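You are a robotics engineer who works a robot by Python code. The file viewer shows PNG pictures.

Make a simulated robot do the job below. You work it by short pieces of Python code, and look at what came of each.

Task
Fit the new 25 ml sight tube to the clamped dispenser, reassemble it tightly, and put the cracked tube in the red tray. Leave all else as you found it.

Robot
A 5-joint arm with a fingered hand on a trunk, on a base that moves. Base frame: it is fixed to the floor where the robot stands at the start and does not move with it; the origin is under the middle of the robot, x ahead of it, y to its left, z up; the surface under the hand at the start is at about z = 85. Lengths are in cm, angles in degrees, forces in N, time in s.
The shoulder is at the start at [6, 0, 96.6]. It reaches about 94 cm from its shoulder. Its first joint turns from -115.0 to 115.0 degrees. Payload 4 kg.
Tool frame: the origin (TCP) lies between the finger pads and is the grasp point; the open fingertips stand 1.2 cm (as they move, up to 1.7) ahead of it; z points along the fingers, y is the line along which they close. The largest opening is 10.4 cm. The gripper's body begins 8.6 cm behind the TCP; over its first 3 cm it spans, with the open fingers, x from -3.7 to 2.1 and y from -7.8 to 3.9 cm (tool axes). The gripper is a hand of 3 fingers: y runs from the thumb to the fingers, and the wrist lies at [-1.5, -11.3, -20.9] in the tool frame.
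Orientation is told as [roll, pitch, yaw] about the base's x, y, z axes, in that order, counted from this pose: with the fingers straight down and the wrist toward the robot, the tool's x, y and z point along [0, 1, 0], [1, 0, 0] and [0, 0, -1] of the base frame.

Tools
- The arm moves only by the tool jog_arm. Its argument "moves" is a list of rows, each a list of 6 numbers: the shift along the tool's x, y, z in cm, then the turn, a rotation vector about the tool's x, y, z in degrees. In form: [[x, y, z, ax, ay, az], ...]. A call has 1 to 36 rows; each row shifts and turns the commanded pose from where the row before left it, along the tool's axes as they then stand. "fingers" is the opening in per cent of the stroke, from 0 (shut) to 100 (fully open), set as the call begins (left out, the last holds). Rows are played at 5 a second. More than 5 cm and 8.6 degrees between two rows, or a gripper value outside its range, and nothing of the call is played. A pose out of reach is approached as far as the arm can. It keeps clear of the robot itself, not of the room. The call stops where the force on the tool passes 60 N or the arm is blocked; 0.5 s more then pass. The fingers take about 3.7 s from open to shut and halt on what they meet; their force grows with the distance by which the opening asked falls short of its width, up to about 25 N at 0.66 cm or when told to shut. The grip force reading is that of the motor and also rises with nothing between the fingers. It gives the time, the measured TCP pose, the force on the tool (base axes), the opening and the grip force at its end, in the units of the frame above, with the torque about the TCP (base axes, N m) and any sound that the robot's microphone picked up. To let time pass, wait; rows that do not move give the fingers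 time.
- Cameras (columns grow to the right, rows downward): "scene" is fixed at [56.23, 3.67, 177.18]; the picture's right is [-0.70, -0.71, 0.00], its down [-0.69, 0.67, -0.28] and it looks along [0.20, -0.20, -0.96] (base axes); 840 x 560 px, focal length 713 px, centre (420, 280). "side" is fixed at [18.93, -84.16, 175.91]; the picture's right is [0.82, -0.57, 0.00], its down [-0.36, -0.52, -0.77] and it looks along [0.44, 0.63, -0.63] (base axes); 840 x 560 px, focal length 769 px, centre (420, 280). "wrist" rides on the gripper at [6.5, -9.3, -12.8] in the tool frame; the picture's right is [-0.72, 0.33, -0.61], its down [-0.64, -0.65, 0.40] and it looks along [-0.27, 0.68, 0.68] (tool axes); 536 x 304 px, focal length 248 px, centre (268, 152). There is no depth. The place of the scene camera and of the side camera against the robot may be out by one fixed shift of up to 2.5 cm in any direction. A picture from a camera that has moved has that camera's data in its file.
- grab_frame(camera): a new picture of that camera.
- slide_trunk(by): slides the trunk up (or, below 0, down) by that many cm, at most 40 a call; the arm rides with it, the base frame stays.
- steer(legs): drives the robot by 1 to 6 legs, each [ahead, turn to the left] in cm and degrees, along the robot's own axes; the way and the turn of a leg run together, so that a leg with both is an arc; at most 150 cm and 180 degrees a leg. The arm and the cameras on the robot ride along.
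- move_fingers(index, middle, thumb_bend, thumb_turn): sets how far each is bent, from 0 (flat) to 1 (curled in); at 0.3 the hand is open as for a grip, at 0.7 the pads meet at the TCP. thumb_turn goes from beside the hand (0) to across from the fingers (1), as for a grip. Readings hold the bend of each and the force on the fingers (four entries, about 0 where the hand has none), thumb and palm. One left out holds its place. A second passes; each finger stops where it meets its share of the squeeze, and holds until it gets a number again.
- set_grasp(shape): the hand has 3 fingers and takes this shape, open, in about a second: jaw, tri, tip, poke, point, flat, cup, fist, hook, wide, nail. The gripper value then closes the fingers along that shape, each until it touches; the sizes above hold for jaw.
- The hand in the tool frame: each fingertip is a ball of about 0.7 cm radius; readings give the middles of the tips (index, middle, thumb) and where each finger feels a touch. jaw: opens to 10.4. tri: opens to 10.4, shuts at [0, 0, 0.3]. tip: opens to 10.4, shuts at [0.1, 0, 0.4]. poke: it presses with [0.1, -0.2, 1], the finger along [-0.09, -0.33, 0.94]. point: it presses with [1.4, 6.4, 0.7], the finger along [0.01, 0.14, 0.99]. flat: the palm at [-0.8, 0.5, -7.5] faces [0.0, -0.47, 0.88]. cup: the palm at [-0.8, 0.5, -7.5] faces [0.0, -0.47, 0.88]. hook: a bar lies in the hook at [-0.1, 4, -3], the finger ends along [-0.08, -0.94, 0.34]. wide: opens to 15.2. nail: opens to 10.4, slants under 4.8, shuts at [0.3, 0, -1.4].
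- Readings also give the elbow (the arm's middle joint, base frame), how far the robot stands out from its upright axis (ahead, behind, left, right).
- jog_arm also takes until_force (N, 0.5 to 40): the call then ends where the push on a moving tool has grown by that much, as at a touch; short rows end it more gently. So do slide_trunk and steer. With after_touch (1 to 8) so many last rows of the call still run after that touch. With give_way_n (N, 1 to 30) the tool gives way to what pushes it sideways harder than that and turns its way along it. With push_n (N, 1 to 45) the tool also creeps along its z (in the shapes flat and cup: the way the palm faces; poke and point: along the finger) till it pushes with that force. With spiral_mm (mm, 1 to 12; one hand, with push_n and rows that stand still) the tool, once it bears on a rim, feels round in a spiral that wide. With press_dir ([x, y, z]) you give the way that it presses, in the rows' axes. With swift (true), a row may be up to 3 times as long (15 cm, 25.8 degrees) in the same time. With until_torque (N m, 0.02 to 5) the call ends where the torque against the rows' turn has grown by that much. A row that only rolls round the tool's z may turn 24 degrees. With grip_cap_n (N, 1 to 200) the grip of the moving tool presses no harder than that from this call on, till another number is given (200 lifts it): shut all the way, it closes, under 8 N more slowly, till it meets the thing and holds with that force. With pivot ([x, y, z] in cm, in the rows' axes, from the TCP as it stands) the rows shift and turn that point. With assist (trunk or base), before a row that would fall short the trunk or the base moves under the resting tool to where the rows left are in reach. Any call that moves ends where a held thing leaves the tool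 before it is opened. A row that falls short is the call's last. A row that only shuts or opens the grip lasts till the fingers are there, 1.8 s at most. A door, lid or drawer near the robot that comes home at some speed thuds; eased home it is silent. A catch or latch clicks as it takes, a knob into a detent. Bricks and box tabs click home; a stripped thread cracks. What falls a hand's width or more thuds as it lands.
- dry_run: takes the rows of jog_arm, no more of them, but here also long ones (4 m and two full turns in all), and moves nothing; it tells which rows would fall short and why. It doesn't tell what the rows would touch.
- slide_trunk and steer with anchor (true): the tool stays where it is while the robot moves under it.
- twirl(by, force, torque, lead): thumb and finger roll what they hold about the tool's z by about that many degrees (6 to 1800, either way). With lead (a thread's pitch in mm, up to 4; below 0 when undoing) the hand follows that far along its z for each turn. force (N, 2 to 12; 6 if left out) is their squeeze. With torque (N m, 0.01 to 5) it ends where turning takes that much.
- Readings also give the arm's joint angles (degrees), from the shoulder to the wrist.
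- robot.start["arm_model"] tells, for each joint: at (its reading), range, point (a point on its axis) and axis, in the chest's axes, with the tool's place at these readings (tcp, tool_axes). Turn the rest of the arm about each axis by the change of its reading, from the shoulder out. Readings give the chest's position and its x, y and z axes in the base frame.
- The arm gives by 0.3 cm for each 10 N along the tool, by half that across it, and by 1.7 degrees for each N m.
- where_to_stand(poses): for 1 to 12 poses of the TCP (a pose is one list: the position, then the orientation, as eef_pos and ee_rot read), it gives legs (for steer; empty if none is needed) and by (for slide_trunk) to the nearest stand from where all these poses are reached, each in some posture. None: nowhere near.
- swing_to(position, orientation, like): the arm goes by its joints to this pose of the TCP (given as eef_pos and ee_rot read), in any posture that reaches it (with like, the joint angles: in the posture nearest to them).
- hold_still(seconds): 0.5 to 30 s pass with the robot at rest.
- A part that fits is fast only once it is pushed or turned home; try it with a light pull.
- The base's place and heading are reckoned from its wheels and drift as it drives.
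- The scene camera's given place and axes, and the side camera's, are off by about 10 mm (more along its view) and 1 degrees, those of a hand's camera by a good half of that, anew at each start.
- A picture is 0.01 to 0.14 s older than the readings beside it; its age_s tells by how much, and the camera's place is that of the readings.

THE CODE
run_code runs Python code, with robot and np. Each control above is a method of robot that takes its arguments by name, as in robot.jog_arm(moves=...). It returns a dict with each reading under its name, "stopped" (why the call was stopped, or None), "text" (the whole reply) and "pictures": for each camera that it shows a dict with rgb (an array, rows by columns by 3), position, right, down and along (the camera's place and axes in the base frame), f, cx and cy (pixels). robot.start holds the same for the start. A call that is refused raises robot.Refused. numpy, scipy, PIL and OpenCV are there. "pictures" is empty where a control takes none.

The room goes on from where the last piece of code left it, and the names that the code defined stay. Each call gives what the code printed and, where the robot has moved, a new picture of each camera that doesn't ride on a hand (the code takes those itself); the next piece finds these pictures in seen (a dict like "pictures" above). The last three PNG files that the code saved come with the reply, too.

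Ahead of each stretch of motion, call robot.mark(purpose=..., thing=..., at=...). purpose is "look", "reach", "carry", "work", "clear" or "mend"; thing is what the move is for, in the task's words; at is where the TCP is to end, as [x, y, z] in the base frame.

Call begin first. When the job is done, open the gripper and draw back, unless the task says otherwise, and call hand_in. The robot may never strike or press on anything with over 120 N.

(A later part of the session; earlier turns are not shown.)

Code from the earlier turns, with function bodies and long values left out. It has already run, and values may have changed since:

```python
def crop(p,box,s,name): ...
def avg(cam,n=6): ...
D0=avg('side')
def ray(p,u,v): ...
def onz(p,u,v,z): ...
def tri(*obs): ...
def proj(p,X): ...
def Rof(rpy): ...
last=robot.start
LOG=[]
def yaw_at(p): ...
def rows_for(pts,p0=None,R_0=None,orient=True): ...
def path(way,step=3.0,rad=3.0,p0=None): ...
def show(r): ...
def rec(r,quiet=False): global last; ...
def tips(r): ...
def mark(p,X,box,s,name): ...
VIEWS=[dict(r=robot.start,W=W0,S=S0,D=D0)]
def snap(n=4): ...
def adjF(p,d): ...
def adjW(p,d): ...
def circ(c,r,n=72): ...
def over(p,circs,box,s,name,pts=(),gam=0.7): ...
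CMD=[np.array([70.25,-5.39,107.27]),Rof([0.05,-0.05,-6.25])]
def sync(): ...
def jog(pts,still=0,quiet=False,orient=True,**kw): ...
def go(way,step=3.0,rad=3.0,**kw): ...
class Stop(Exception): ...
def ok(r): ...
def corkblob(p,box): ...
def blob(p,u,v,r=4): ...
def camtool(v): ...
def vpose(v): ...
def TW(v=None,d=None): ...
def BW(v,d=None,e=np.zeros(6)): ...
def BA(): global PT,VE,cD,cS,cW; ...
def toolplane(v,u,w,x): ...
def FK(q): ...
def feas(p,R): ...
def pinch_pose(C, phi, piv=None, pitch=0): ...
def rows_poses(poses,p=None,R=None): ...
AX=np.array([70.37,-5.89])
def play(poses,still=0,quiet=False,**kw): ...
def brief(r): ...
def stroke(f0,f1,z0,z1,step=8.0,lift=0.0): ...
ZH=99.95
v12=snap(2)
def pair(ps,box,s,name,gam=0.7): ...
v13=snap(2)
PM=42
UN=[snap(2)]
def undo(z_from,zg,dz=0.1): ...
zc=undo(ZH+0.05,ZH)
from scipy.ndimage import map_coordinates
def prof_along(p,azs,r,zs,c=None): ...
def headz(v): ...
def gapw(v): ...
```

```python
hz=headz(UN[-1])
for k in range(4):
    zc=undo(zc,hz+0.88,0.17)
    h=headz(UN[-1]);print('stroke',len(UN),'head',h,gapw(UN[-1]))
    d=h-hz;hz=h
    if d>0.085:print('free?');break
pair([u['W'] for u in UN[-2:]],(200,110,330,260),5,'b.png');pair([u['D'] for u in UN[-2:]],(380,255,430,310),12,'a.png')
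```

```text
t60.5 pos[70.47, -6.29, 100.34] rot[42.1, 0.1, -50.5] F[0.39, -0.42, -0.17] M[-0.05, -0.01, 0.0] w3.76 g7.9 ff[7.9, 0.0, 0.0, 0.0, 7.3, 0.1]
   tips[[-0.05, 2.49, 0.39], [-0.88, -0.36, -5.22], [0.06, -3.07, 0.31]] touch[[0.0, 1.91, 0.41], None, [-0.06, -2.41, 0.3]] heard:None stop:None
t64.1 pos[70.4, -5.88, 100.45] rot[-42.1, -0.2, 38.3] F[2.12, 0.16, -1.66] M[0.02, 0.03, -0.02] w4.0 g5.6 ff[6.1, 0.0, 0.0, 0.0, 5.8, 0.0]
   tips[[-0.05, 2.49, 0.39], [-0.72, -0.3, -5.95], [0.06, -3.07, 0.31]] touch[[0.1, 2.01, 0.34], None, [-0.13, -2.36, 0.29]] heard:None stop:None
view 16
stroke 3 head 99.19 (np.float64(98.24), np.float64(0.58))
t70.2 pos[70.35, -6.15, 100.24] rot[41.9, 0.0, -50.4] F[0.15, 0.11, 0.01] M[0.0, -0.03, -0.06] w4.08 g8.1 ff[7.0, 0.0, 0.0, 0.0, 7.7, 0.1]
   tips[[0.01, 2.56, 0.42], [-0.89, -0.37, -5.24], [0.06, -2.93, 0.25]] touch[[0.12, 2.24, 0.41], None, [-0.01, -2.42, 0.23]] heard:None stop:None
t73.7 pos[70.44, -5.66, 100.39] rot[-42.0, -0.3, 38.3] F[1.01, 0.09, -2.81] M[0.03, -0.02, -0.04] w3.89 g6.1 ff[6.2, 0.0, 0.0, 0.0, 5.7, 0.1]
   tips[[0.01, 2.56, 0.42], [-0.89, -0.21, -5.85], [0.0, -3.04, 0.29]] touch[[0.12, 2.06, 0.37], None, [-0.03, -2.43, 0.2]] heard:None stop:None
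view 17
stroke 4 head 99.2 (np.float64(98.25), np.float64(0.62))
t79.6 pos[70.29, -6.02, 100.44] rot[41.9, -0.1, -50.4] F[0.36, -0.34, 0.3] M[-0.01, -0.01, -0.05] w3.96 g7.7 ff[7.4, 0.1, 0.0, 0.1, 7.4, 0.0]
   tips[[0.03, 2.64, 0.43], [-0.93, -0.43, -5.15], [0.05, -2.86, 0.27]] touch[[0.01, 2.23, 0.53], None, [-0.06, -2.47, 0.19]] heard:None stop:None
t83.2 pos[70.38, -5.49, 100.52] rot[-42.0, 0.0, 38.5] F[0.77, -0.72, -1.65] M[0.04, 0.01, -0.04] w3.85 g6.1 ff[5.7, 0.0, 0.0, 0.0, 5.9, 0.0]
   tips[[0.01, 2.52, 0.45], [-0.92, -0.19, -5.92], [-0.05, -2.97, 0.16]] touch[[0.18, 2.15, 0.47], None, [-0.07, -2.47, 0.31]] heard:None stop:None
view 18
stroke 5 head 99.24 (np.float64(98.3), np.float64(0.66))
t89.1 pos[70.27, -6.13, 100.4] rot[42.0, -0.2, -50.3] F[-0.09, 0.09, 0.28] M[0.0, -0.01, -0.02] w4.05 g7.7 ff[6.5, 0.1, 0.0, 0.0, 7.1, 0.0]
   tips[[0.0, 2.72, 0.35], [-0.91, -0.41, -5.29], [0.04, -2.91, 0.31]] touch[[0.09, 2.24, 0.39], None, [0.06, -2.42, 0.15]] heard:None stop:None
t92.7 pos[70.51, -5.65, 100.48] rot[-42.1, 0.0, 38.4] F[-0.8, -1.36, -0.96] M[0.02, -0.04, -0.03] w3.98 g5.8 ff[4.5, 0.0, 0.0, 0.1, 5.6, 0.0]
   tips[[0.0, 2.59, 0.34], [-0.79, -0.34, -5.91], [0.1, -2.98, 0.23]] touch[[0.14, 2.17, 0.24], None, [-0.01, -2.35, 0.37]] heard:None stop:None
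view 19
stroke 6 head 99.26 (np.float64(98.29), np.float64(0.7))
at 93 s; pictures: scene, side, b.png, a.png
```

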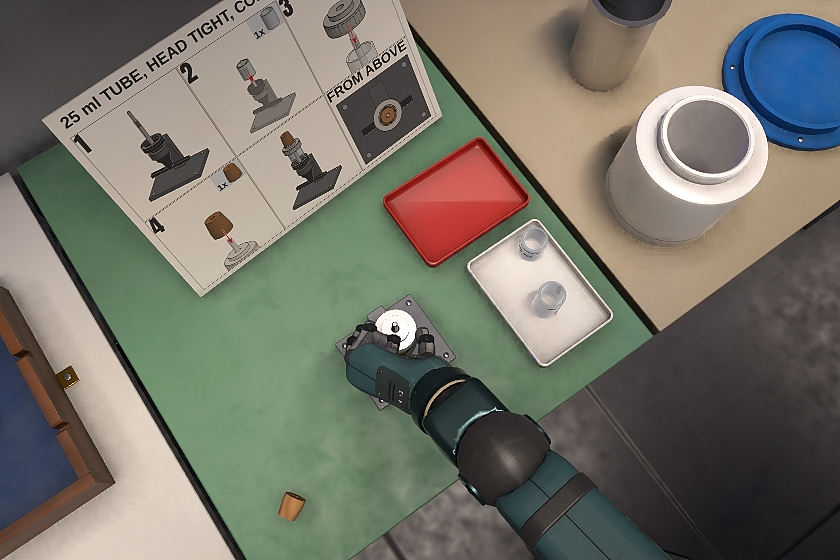

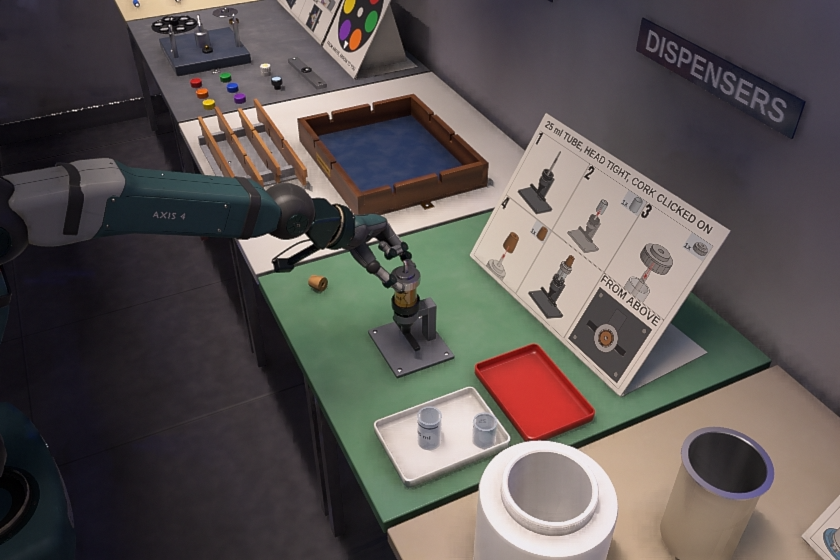

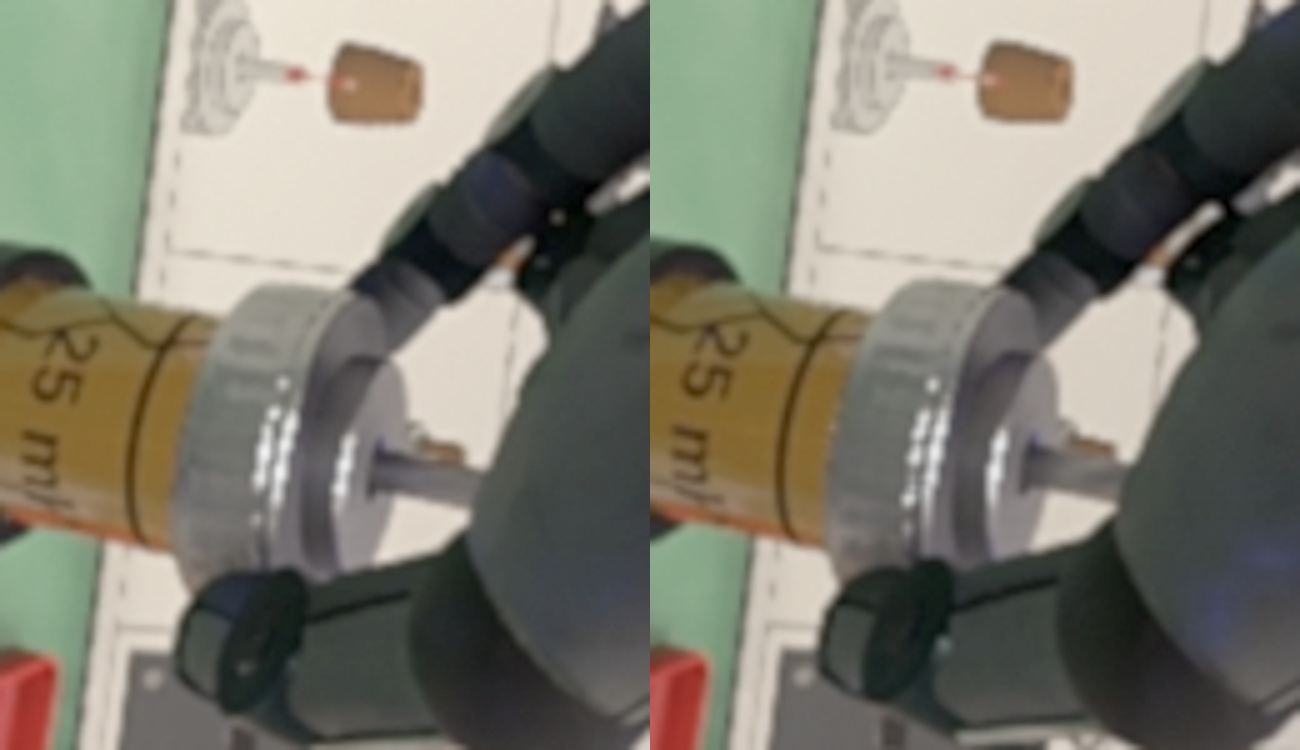

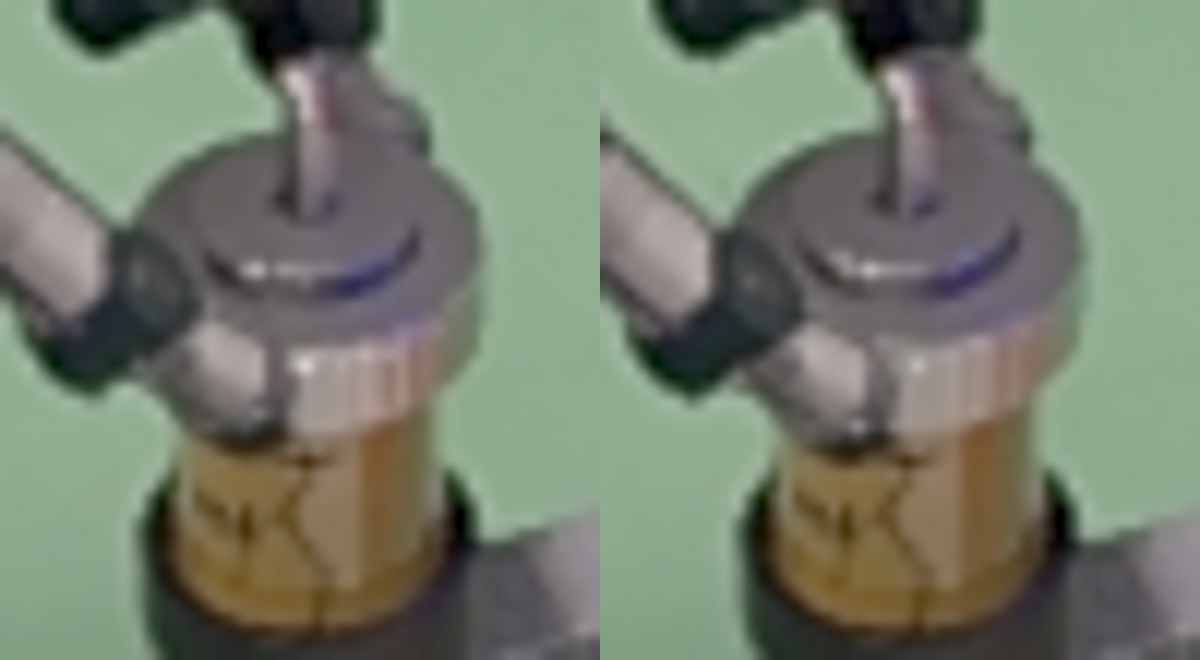

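```python
def brief(r):
    print(f"t{r['clock']} pos{r['eef_pos']} rot{r['ee_rot']} F{r.get('mean force',r['ft_force'])} M{r['moment']} w{r['width']} g{r['gripper_force']} ff{r['finger forces']} touch{r.get('touch')} heard:{r.get('heard')} stop:{r['stopped']}")
for k in range(5):
    zc=undo(zc,hz+0.8,0.2)
    h=headz(UN[-1]);print('stroke',len(UN),'head',h,gapw(UN[-1]))
    d=h-hz;hz=h
    if d>0.08 or d<-0.02 or last.get('heard'):print('free?');break
pair([u['W'] for u in UN[-2:]],(200,110,330,260),5,'b.png');pair([u['D'] for u in UN[-2:]],(380,255,430,310),12,'a.png')
```

```text
t98.7 pos[70.26, -6.26, 100.29] rot[42.0, -0.2, -50.4] F[-0.02, 0.19, -0.04] M[0.01, 0.0, -0.01] w4.14 g7.9 ff[6.9, 0.0, 0.0, 0.1, 7.5, 0.0] touch[[-0.06, 2.2, 0.46], None, [-0.03, -2.35, 0.18]] heard:None stop:None
t102.3 pos[70.28, -5.72, 100.5] rot[-42.0, -0.2, 38.3] F[0.35, -2.13, -0.97] M[0.03, 0.0, -0.02] w4.03 g5.9 ff[5.3, 0.0, 0.1, 0.1, 6.6, 0.0] touch[[0.0, 2.04, 0.33], None, [-0.09, -2.44, 0.45]] heard:None stop:None
view 20
stroke 7 head 99.31 (np.float64(98.28), np.float64(0.74))
t108.3 pos[70.4, -6.12, 100.31] rot[42.0, -0.2, -50.4] F[0.51, 0.22, 0.18] M[-0.03, 0.0, 0.0] w4.02 g8.0 ff[7.5, 0.1, 0.0, 0.0, 7.9, 0.0] touch[[-0.06, 2.16, 0.29], None, [-0.2, -2.41, 0.14]] heard:None stop:None
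t112.2 pos[70.45, -5.6, 100.6] rot[-42.1, 0.0, 38.6] F[-1.24, -0.48, -0.55] M[0.02, 0.01, -0.05] w4.06 g5.4 ff[3.6, 0.0, 0.0, 0.0, 4.4, 0.0] touch[[-0.03, 2.06, 0.41], None, [-0.1, -2.38, 0.29]] heard:None stop:None
view 21
stroke 8 head 99.31 (np.float64(98.3), np.float64(0.78))
t118.1 pos[70.36, -6.17, 100.26] rot[42.0, -0.3, -50.3] F[-0.13, 0.22, 0.01] M[-0.05, 0.0, -0.04] w3.94 g7.8 ff[7.1, 0.0, 0.1, 0.0, 8.1, 0.0] touch[[0.02, 2.19, 0.34], None, [-0.04, -2.34, 0.28]] heard:None stop:None
t121.7 pos[70.37, -5.53, 100.65] rot[-42.0, -0.2, 38.4] F[-1.36, -1.12, -1.95] M[0.01, 0.0, -0.04] w3.77 g5.8 ff[5.0, 0.0, 0.0, 0.0, 6.3, 0.0] touch[[0.0, 1.91, 0.34], None, [-0.04, -2.53, 0.34]] heard:None stop:None
view 22
stroke 9 head 99.35 (np.float64(98.31), np.float64(0.81))
t127.8 pos[70.38, -6.04, 100.53] rot[42.0, -0.1, -50.2] F[0.48, 0.05, 0.1] M[0.02, 0.02, 0.03] w3.83 g8.3 ff[7.7, 0.0, 0.1, 0.0, 7.1, 0.0] touch[[-0.08, 2.25, 0.39], None, [0.04, -2.32, 0.34]] heard:None stop:None
t131.7 pos[70.35, -5.71, 100.57] rot[-41.9, -0.2, 38.3] F[-0.37, -0.74, -0.68] M[0.01, -0.02, 0.0] w4.04 g6.6 ff[5.2, 0.1, 0.1, 0.0, 6.0, 0.1] touch[[0.08, 2.02, 0.24], None, [-0.13, -2.4, 0.33]] heard:None stop:None
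view 23
stroke 10 head 99.38 (np.float64(98.31), np.float64(0.85))
t137.6 pos[70.32, -6.09, 100.39] rot[41.8, 0.1, -50.3] F[0.04, 0.08, 0.05] M[0.01, 0.0, -0.04] w3.98 g8.3 ff[7.5, 0.1, 0.0, 0.1, 7.6, 0.1] touch[[0.08, 2.17, 0.39], None, [-0.02, -2.33, 0.14]] heard:None stop:None
t141.1 pos[70.49, -5.59, 100.68] rot[-42.1, -0.3, 38.4] F[-0.91, -1.0, -1.98] M[0.0, 0.01, -0.05] w3.82 g5.9 ff[5.2, 0.0, 0.0, 0.0, 6.5, 0.0] touch[[0.16, 2.05, 0.38], None, [-0.03, -2.54, 0.36]] heard:None stop:None
view 24
stroke 11 head 99.41 (np.float64(98.34), np.float64(0.88))
at 141 s; pictures: scene, side, b.png, a.png
```

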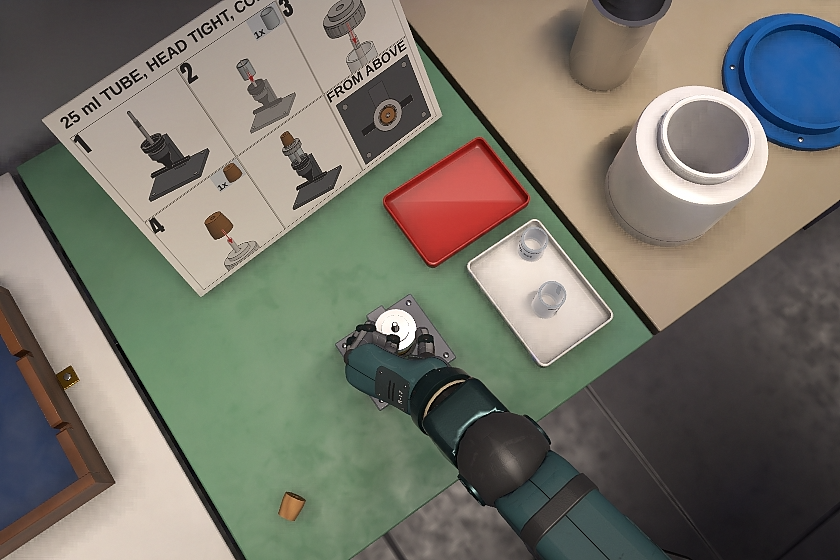

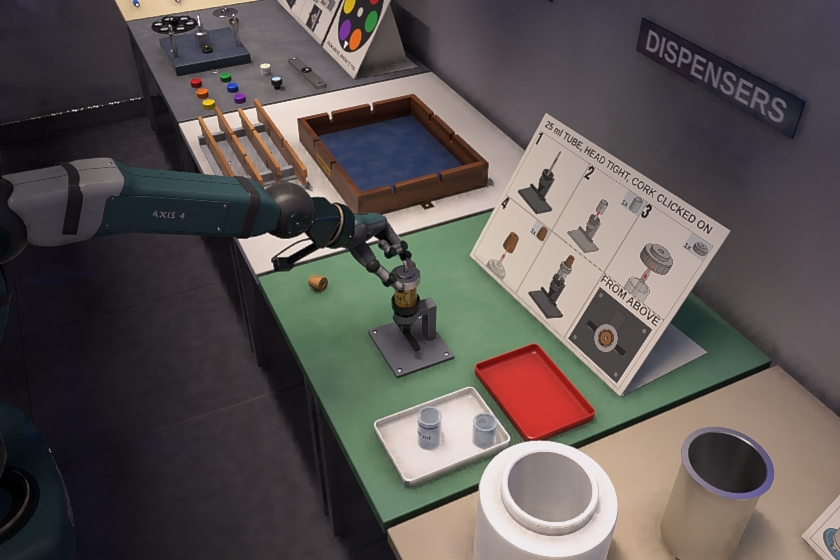

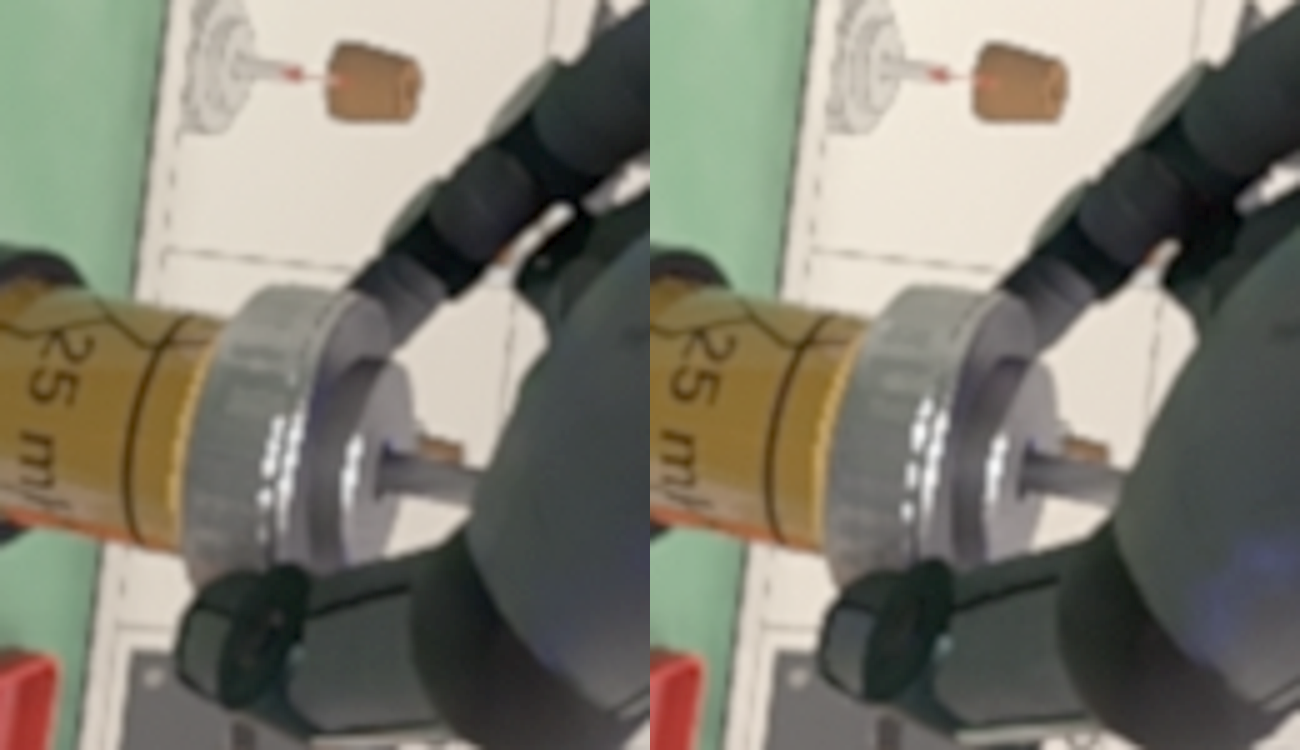

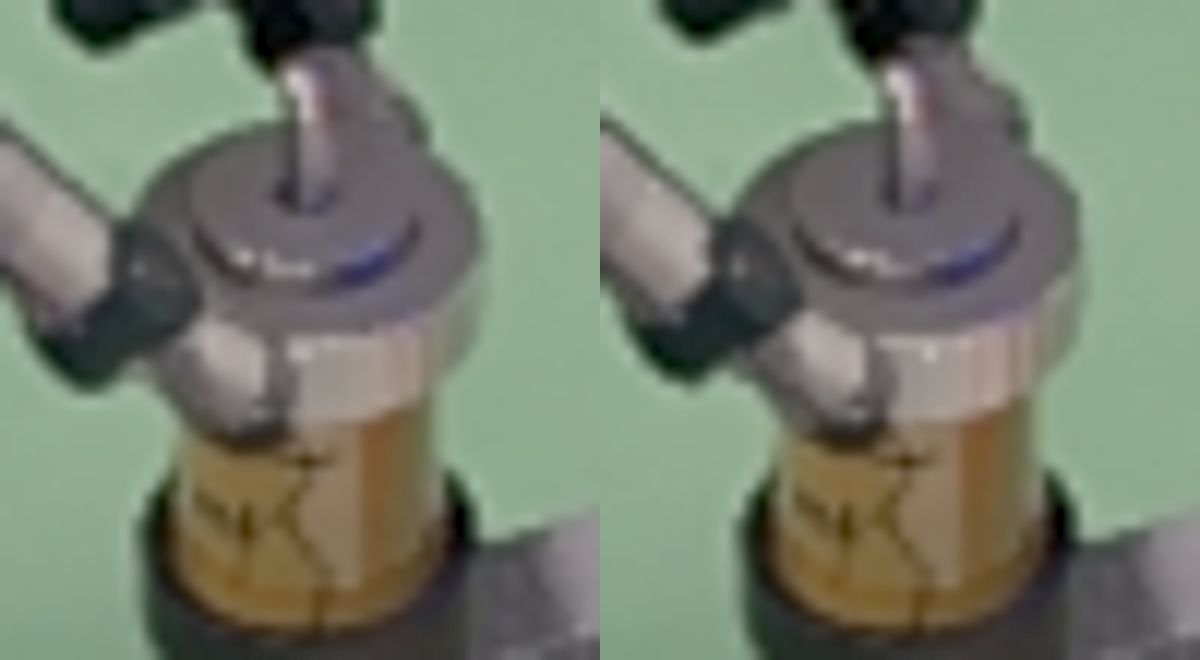

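```python
g0=gapw(UN[-1])[1]
for k in range(6):
    zc=undo(zc,hz+0.75,0.25)
    h=headz(UN[-1]);g=gapw(UN[-1])[1];print('stroke',len(UN),'head',h,g)
    d=h-hz;hz=h;dg=g-g0;g0=g
    if d>0.075 or d<-0.02 or dg<0.005 or last.get('heard'):print('free?');break
pair([u['W'] for u in UN[-2:]],(200,110,330,260),5,'b.png');pair([u['D'] for u in UN[-2:]],(380,255,430,310),12,'a.png')
```

```text
t147.2 pos[70.35, -5.99, 100.47] rot[42.0, -0.2, -50.2] F[0.35, 0.41, -0.01] M[-0.04, -0.03, 0.0] w4.13 g8.2 ff[6.9, 0.1, 0.0, 0.0, 7.4, 0.0] touch[[-0.04, 2.22, 0.39], None, [-0.12, -2.23, 0.28]] heard:None stop:None
t150.9 pos[70.44, -5.6, 100.66] rot[-42.0, 0.0, 38.6] F[-1.05, -1.38, -2.54] M[0.05, -0.01, -0.07] w3.74 g6.1 ff[3.9, 0.1, 0.0, 0.0, 7.1, 0.0] touch[[0.11, 1.93, 0.43], None, [-0.02, -2.49, 0.4]] heard:None stop:None
view 25
stroke 12 head 99.45 0.88
free?
at 151 s; pictures: scene, side, b.png, a.png
```

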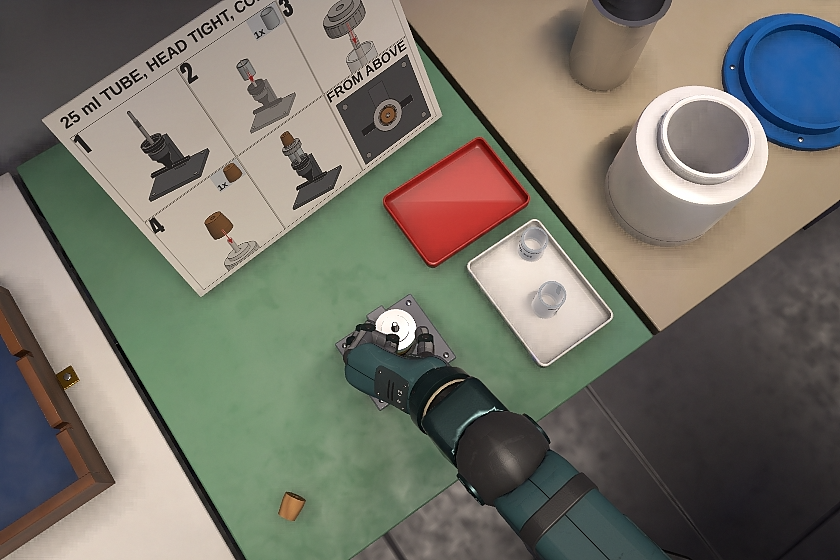

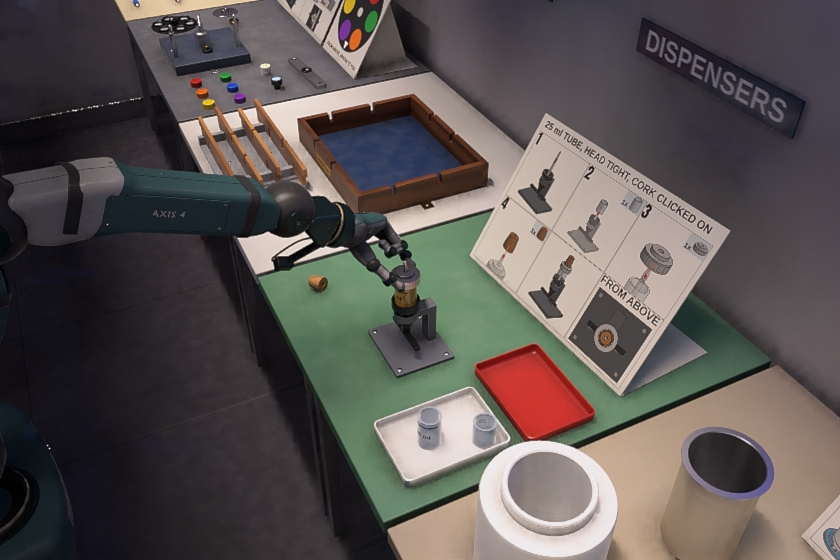

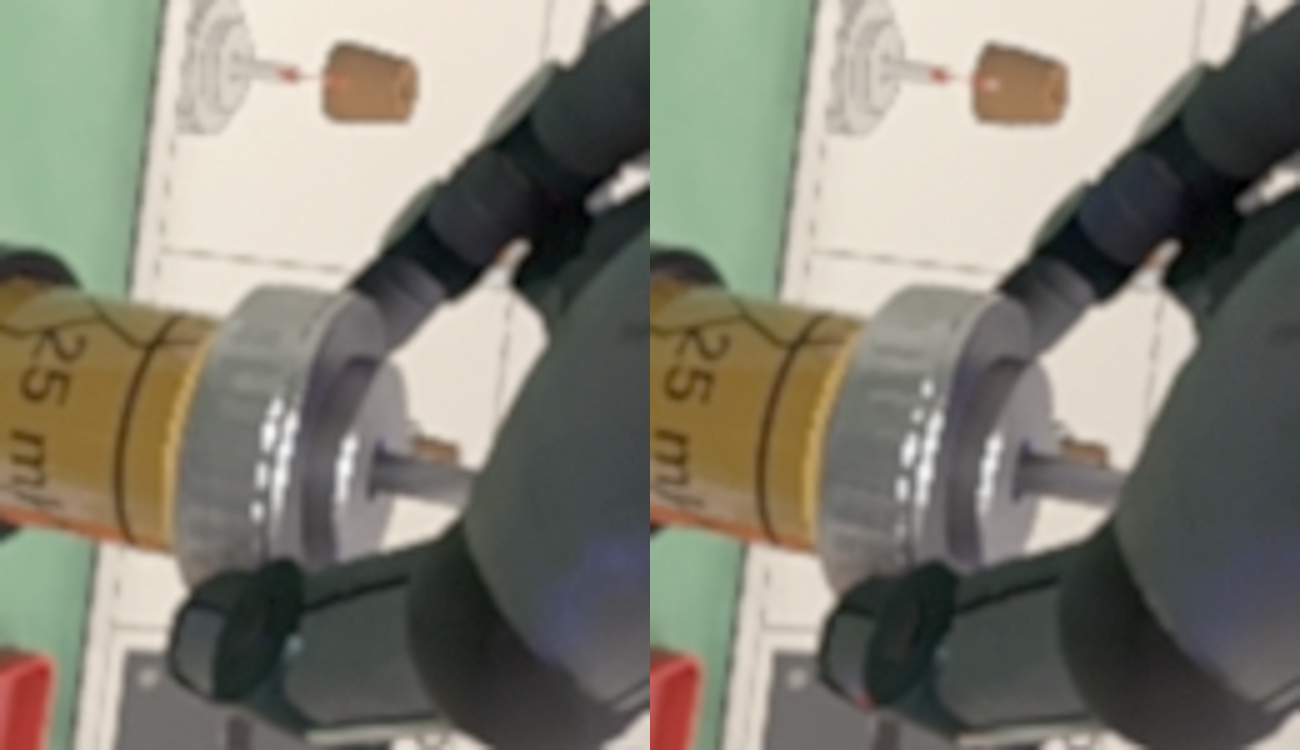

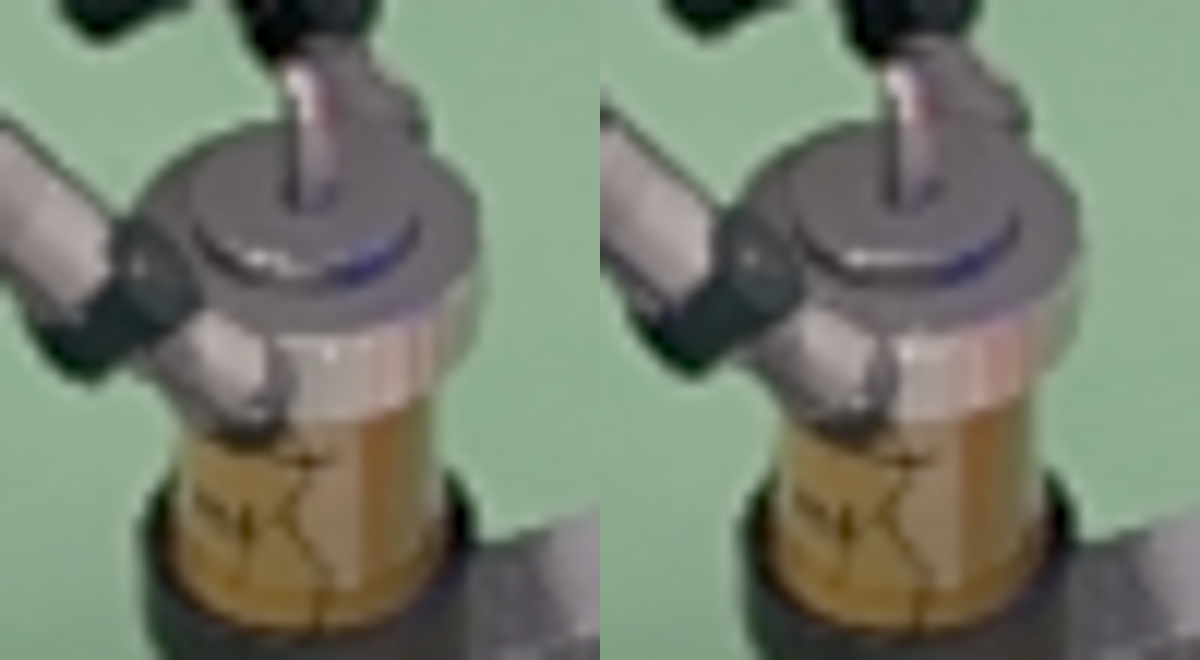

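```python
for k in range(6):
    zc=undo(zc,hz+0.75,0.25)
    h=headz(UN[-1]);g=gapw(UN[-1])[1];print('stroke',len(UN),'head',h,g)
    d=h-hz;hz=h;dg=g-g0;g0=g
    if d>0.075 or d<-0.02 or dg<-0.03 or dg>0.09 or last.get('heard'):print('free?');break
pair([u['W'] for u in UN[-2:]],(200,110,330,260),5,'b.png');pair([u['D'] for u in UN[-2:]],(380,255,430,310),12,'a.png')
```

```text
t157.7 pos[70.37, -6.12, 100.49] rot[42.0, 0.1, -50.4] F[0.3, 0.11, 0.19] M[0.02, -0.01, -0.04] w4.05 g8.3 ff[7.5, 0.1, 0.1, 0.0, 7.8, 0.0] touch[[0.12, 2.2, 0.45], None, [-0.05, -2.46, 0.3]] heard:None stop:None
t161.4 pos[70.58, -5.47, 100.79] rot[-41.9, -0.1, 38.5] F[-2.18, 0.16, -1.86] M[0.03, -0.01, 0.01] w3.92 g5.6 ff[4.4, 0.1, 0.0, 0.0, 6.5, 0.0] touch[[0.07, 1.96, 0.39], None, [0.14, -2.52, 0.42]] heard:None stop:None
view 26
stroke 13 head 99.48 0.89
t167.5 pos[70.32, -6.17, 100.55] rot[42.2, -0.1, -50.3] F[0.49, -0.43, 0.17] M[0.0, -0.01, -0.01] w3.98 g8.4 ff[8.2, 0.0, 0.0, 0.1, 6.9, 0.0] touch[[0.0, 2.19, 0.44], None, [-0.03, -2.36, 0.2]] heard:None stop:None
t171.0 pos[70.35, -5.71, 100.86] rot[-42.2, -0.1, 38.4] F[-1.75, -0.71, -3.38] M[-0.01, 0.01, -0.03] w3.93 g6.3 ff[3.8, 0.0, 0.0, 0.1, 6.0, 0.0] touch[[-0.02, 2.02, 0.56], None, [0.04, -2.53, 0.22]] heard:None stop:None
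view 27
stroke 14 head 99.49 0.89
t177.1 pos[70.41, -6.06, 100.68] rot[41.9, 0.1, -50.3] F[-0.01, 0.04, -0.24] M[0.02, -0.02, 0.03] w3.78 g8.1 ff[7.9, 0.1, 0.0, 0.0, 7.7, 0.0] touch[[0.05, 2.09, 0.42], None, [0.05, -2.25, 0.48]] heard:None stop:None
t180.7 pos[70.4, -5.5, 100.85] rot[-42.0, -0.1, 38.4] F[-1.32, -0.77, -2.23] M[0.05, -0.06, -0.02] w3.78 g6.2 ff[5.2, 0.1, 0.1, 0.1, 6.6, 0.1] touch[[0.0, 2.0, 0.36], None, [0.05, -2.51, 0.3]] heard:None stop:None
view 28
stroke 15 head 99.5 0.92
t186.8 pos[70.27, -6.05, 100.57] rot[42.0, 0.2, -50.3] F[0.39, -0.02, -0.05] M[-0.01, -0.05, -0.02] w3.88 g8.1 ff[7.8, 0.0, 0.0, 0.0, 7.5, 0.1] touch[[-0.07, 2.18, 0.4], None, [0.03, -2.36, 0.31]] heard:None stop:None
t190.5 pos[70.52, -5.7, 100.9] rot[-41.9, -0.1, 38.3] F[-1.54, -0.99, -2.98] M[0.04, -0.05, -0.01] w3.88 g6.1 ff[4.1, 0.0, 0.1, 0.1, 7.3, 0.0] touch[[0.12, 1.98, 0.42], None, [-0.05, -2.47, 0.24]] heard:None stop:None
view 29
stroke 16 head 99.5 0.91
t197.4 pos[70.46, -6.18, 100.63] rot[42.1, -0.1, -50.6] F[0.52, -0.17, 0.1] M[-0.03, 0.0, 0.01] w4.02 g7.9 ff[7.1, 0.0, 0.0, 0.0, 6.8, 0.0] touch[[0.06, 2.12, 0.37], None, [-0.01, -2.46, 0.23]] heard:None stop:None
t201.1 pos[70.46, -5.55, 100.92] rot[-42.0, 0.0, 38.5] F[-0.9, 0.59, -2.12] M[0.0, -0.02, -0.05] w4.01 g5.9 ff[5.1, 0.0, 0.0, 0.1, 5.9, 0.1] touch[[0.14, 1.98, 0.3], None, [-0.03, -2.5, 0.35]] heard:None stop:None
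view 30
stroke 17 head 99.53 0.94
t207.0 pos[70.41, -6.06, 100.64] rot[42.1, -0.2, -50.4] F[0.24, 0.52, 0.13] M[0.0, 0.0, -0.06] w4.14 g7.8 ff[6.7, 0.0, 0.0, 0.0, 7.6, 0.0] touch[[0.1, 2.19, 0.45], None, [0.1, -2.41, 0.16]] heard:None stop:None
t210.7 pos[70.62, -5.6, 100.98] rot[-42.2, 0.0, 38.4] F[-2.3, -0.19, -1.04] M[0.01, 0.02, 0.0] w3.98 g6.0 ff[4.5, 0.0, 0.0, 0.1, 6.5, 0.0] touch[[0.11, 1.96, 0.34], None, [0.17, -2.55, 0.43]] heard:None stop:None
view 31
stroke 18 head 99.49 0.95
free?
at 211 s; pictures: scene, side, b.png, a.png
```

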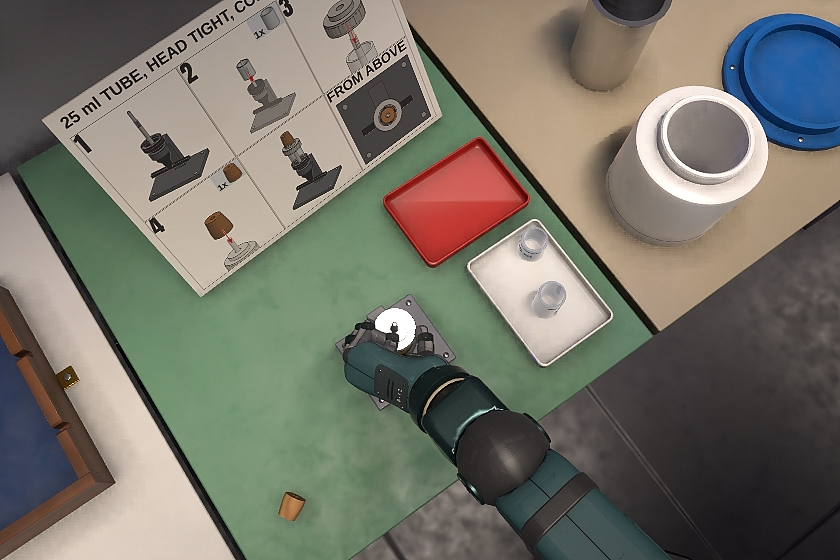

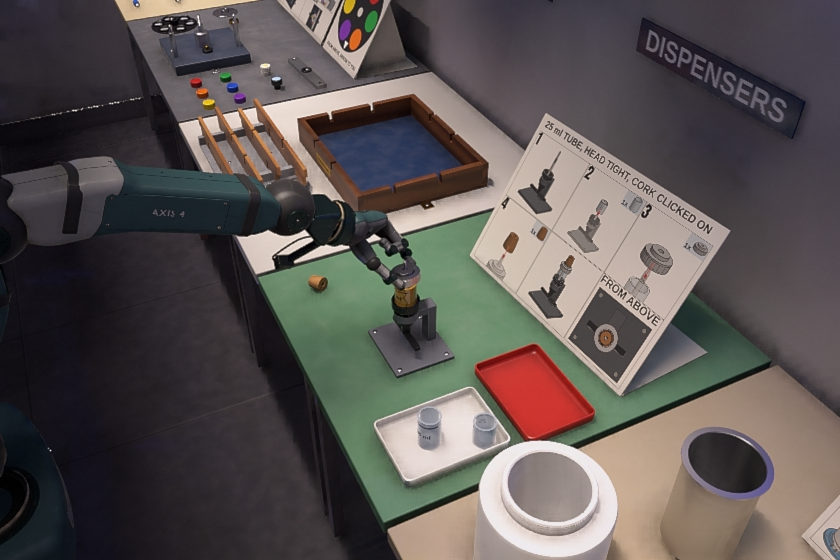

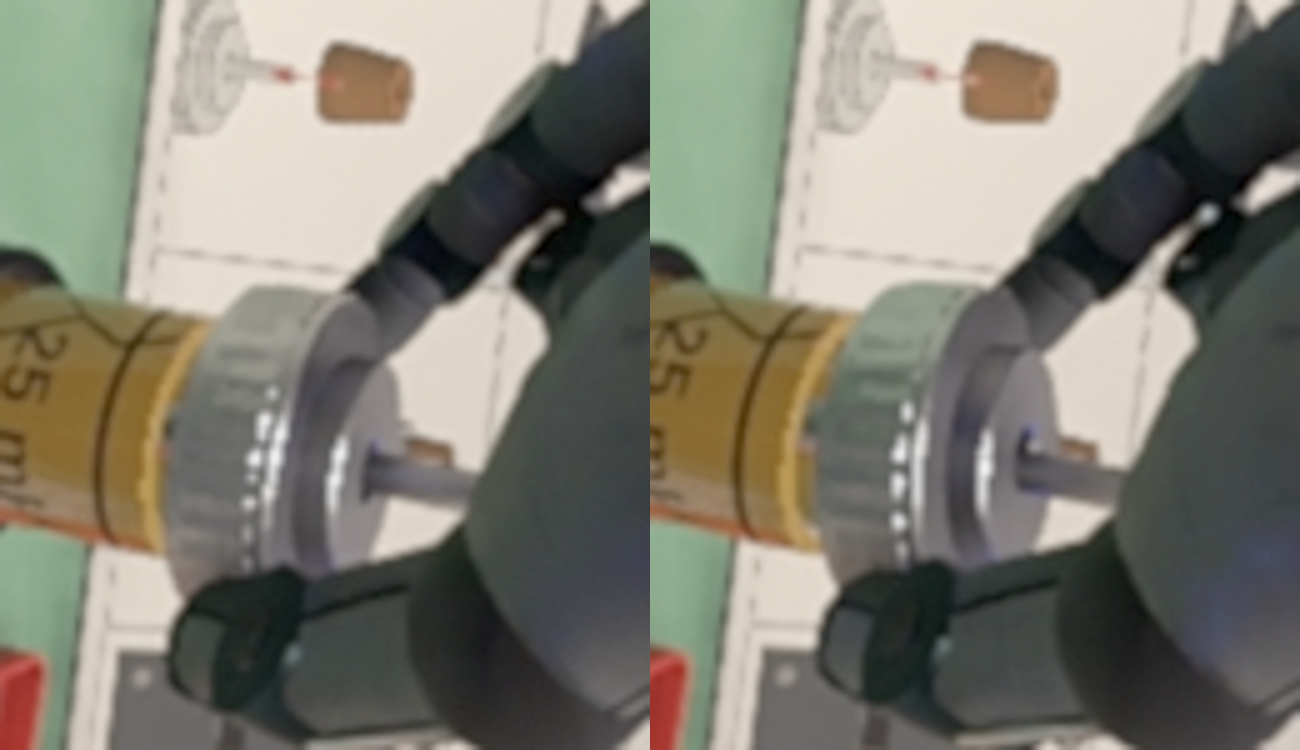

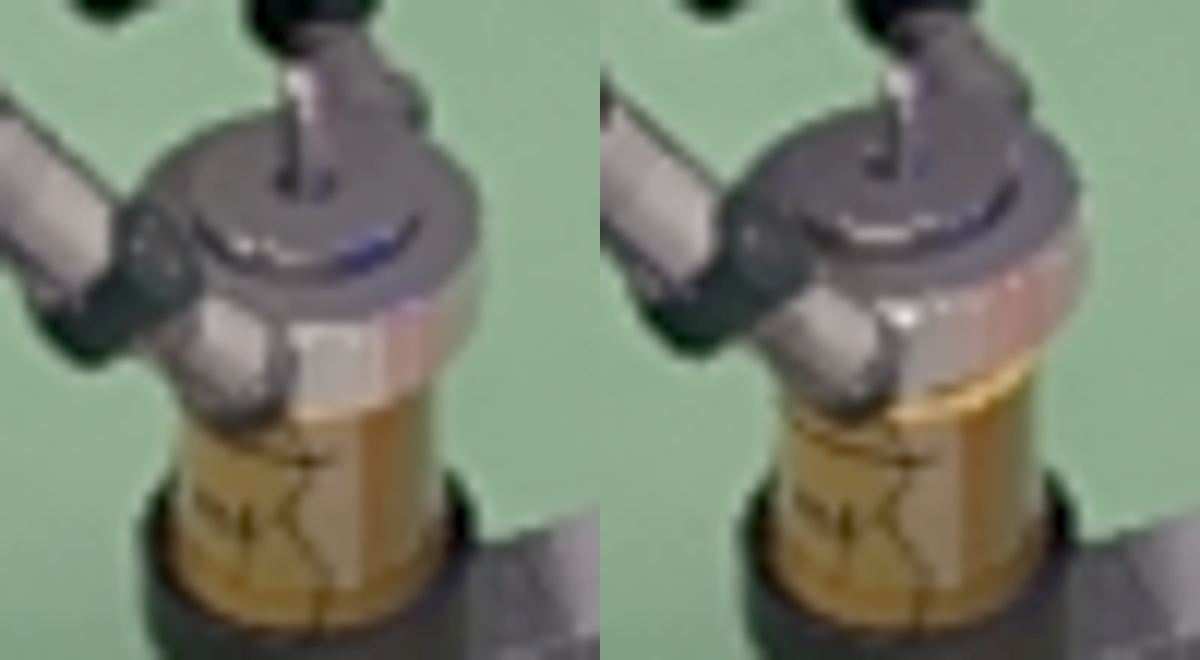

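```python
HP=np.array([73.0,7.5])
robot.mark(purpose='carry',thing='head of the dispenser',at=[*HP,86.4])
ps=[pinch_pose([*AX,zc+h],f) for h,f in ((0.1,38),(0.3,35),(0.7,34.5),(1.2,34.5),(1.8,34.5),(2.5,34.5),(3.2,34.5),(3.9,34.5),(4.6,34.5))]
play(ps,until_force=5)
v=snap(2)
pair([v['W']],(170,100,330,260),6,'b.png');pair([v['D']],(375,225,435,310),12,'a.png')
```

```text
t213.3 pos[70.59, -5.64, 105.68] rot[-34.7, -0.1, 33.5] F[-0.2, 0.2, -1.0] M[-0.01, 0.01, 0.01] w3.95 g6.1 ff[5.4, 0.0, 0.1, 0.0, 5.3, 0.1] touch[[0.09, 2.07, 0.35], None, [-0.07, -2.44, 0.36]] heard:None stop:None
view 32
at 213 s; pictures: scene, side, b.png, a.png
```

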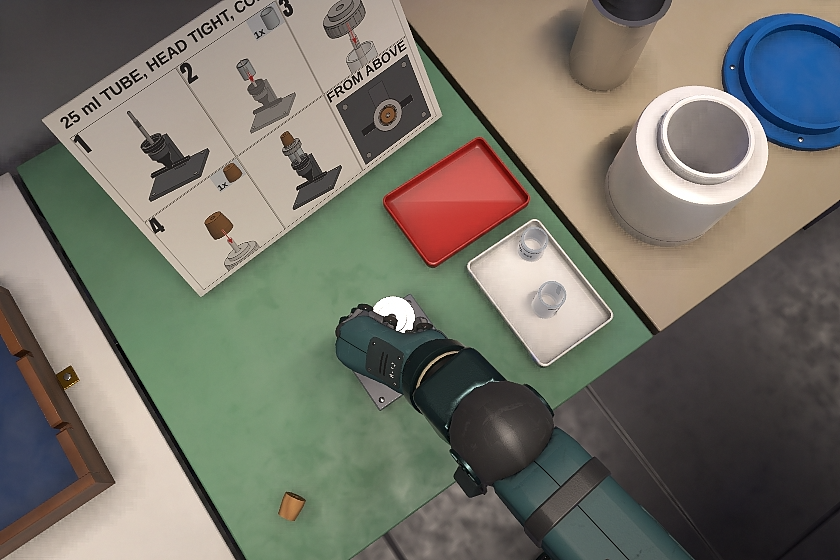

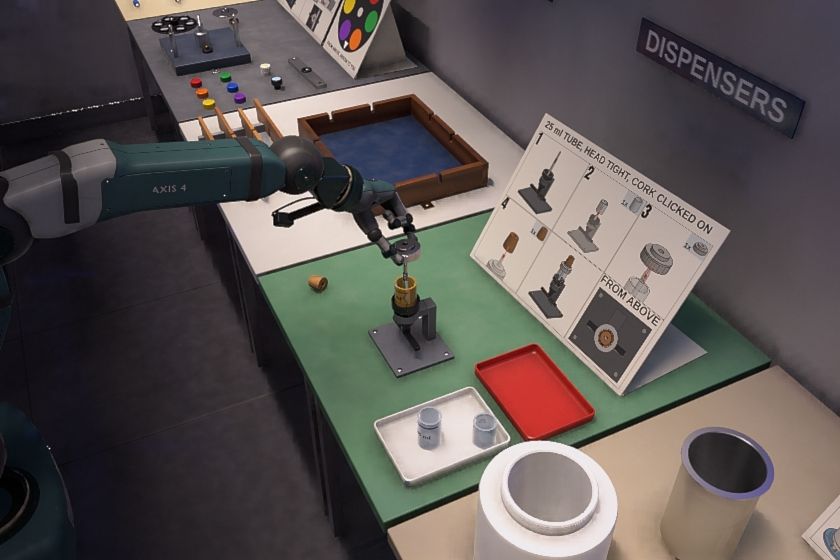

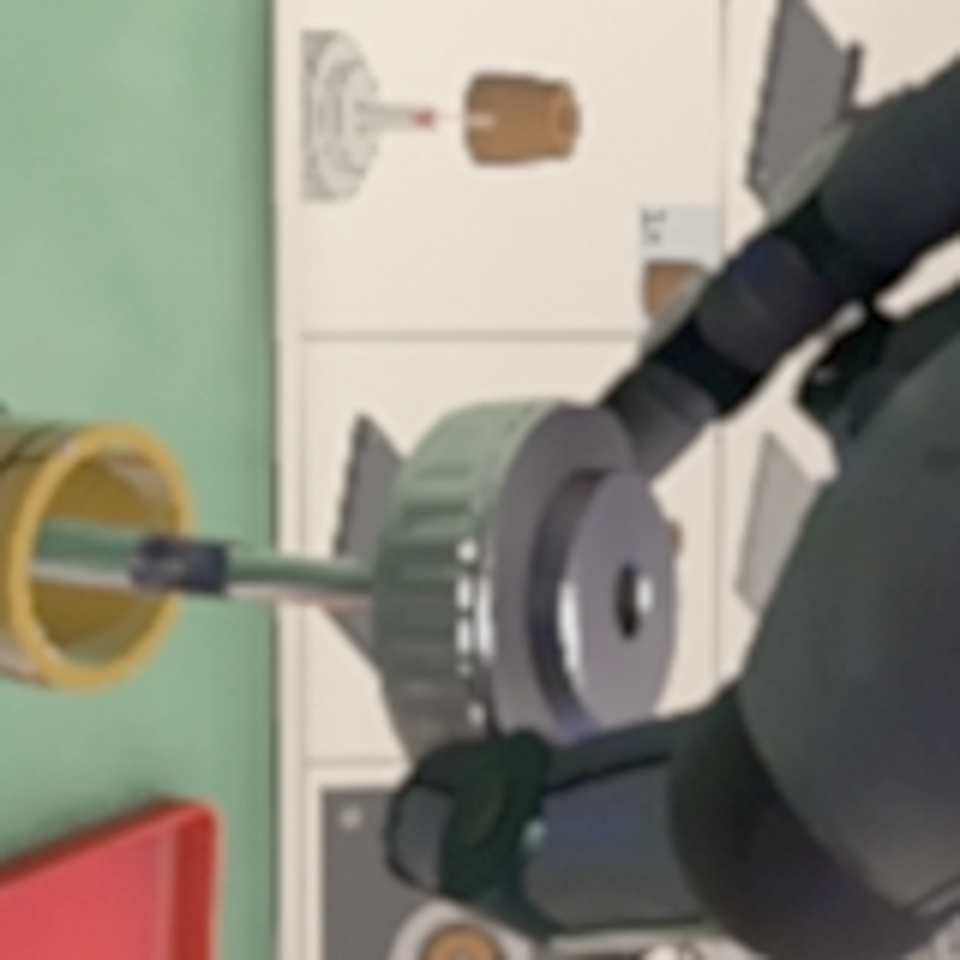

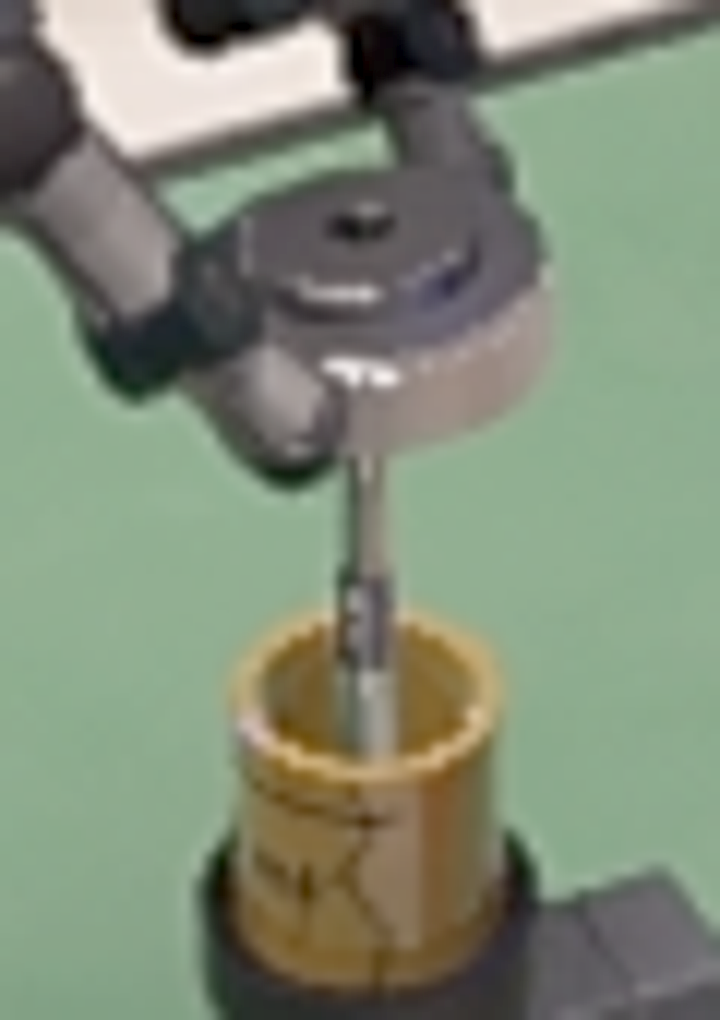

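```python
def pgo(way,phi,C0,step=3.0,rad=3.0,phi0=None,**kw):
    pts=path(way,step,rad,C0);f0=phi if phi0 is None else phi0
    return play([pinch_pose(q,f0+(phi-f0)*(i+1)/len(pts)) for i,q in enumerate(pts)],**kw)
ok(pgo([[71.2,-1,105.6],[72.9,7.0,100],[*HP,87.2]],34.5,[*AX,zc+4.6],3.0,4))
play([pinch_pose([*HP,87.2-0.2*i],34.5) for i in range(1,9)],until_force=2.5)
v=snap(2)
u_,v_=proj(adjF(D0,cD),last['eef_pos']).astype(int)
pair([v['W']],(170,100,330,260),6,'b.png');pair([v['D']],(u_-35,v_-35,u_+35,v_+30),12,'a.png')
```

```text
t215.9 pos[73.13, 7.68, 87.64] rot[-34.5, -0.4, 44.8] F[0.2, 0.7, -0.7] M[0.01, -0.02, 0.01] w3.95 g5.9 ff[5.3, 0.0, 0.0, 0.0, 5.3, 0.0] touch[[-0.02, 2.01, 0.32], None, [-0.04, -2.43, 0.33]] heard:None stop:None
t217.8 pos[73.23, 7.82, 86.38] rot[-34.5, -0.4, 44.8] F[0.0, -0.1, 1.3] M[0.07, -0.02, 0.01] w3.94 g5.5 ff[5.3, 0.0, 0.0, 0.0, 5.5, 0.0] touch[[-0.01, 2.06, 0.28], None, [0.0, -2.42, 0.34]] heard:None stop:None
view 33
at 218 s; pictures: scene, side, b.png, a.png
```

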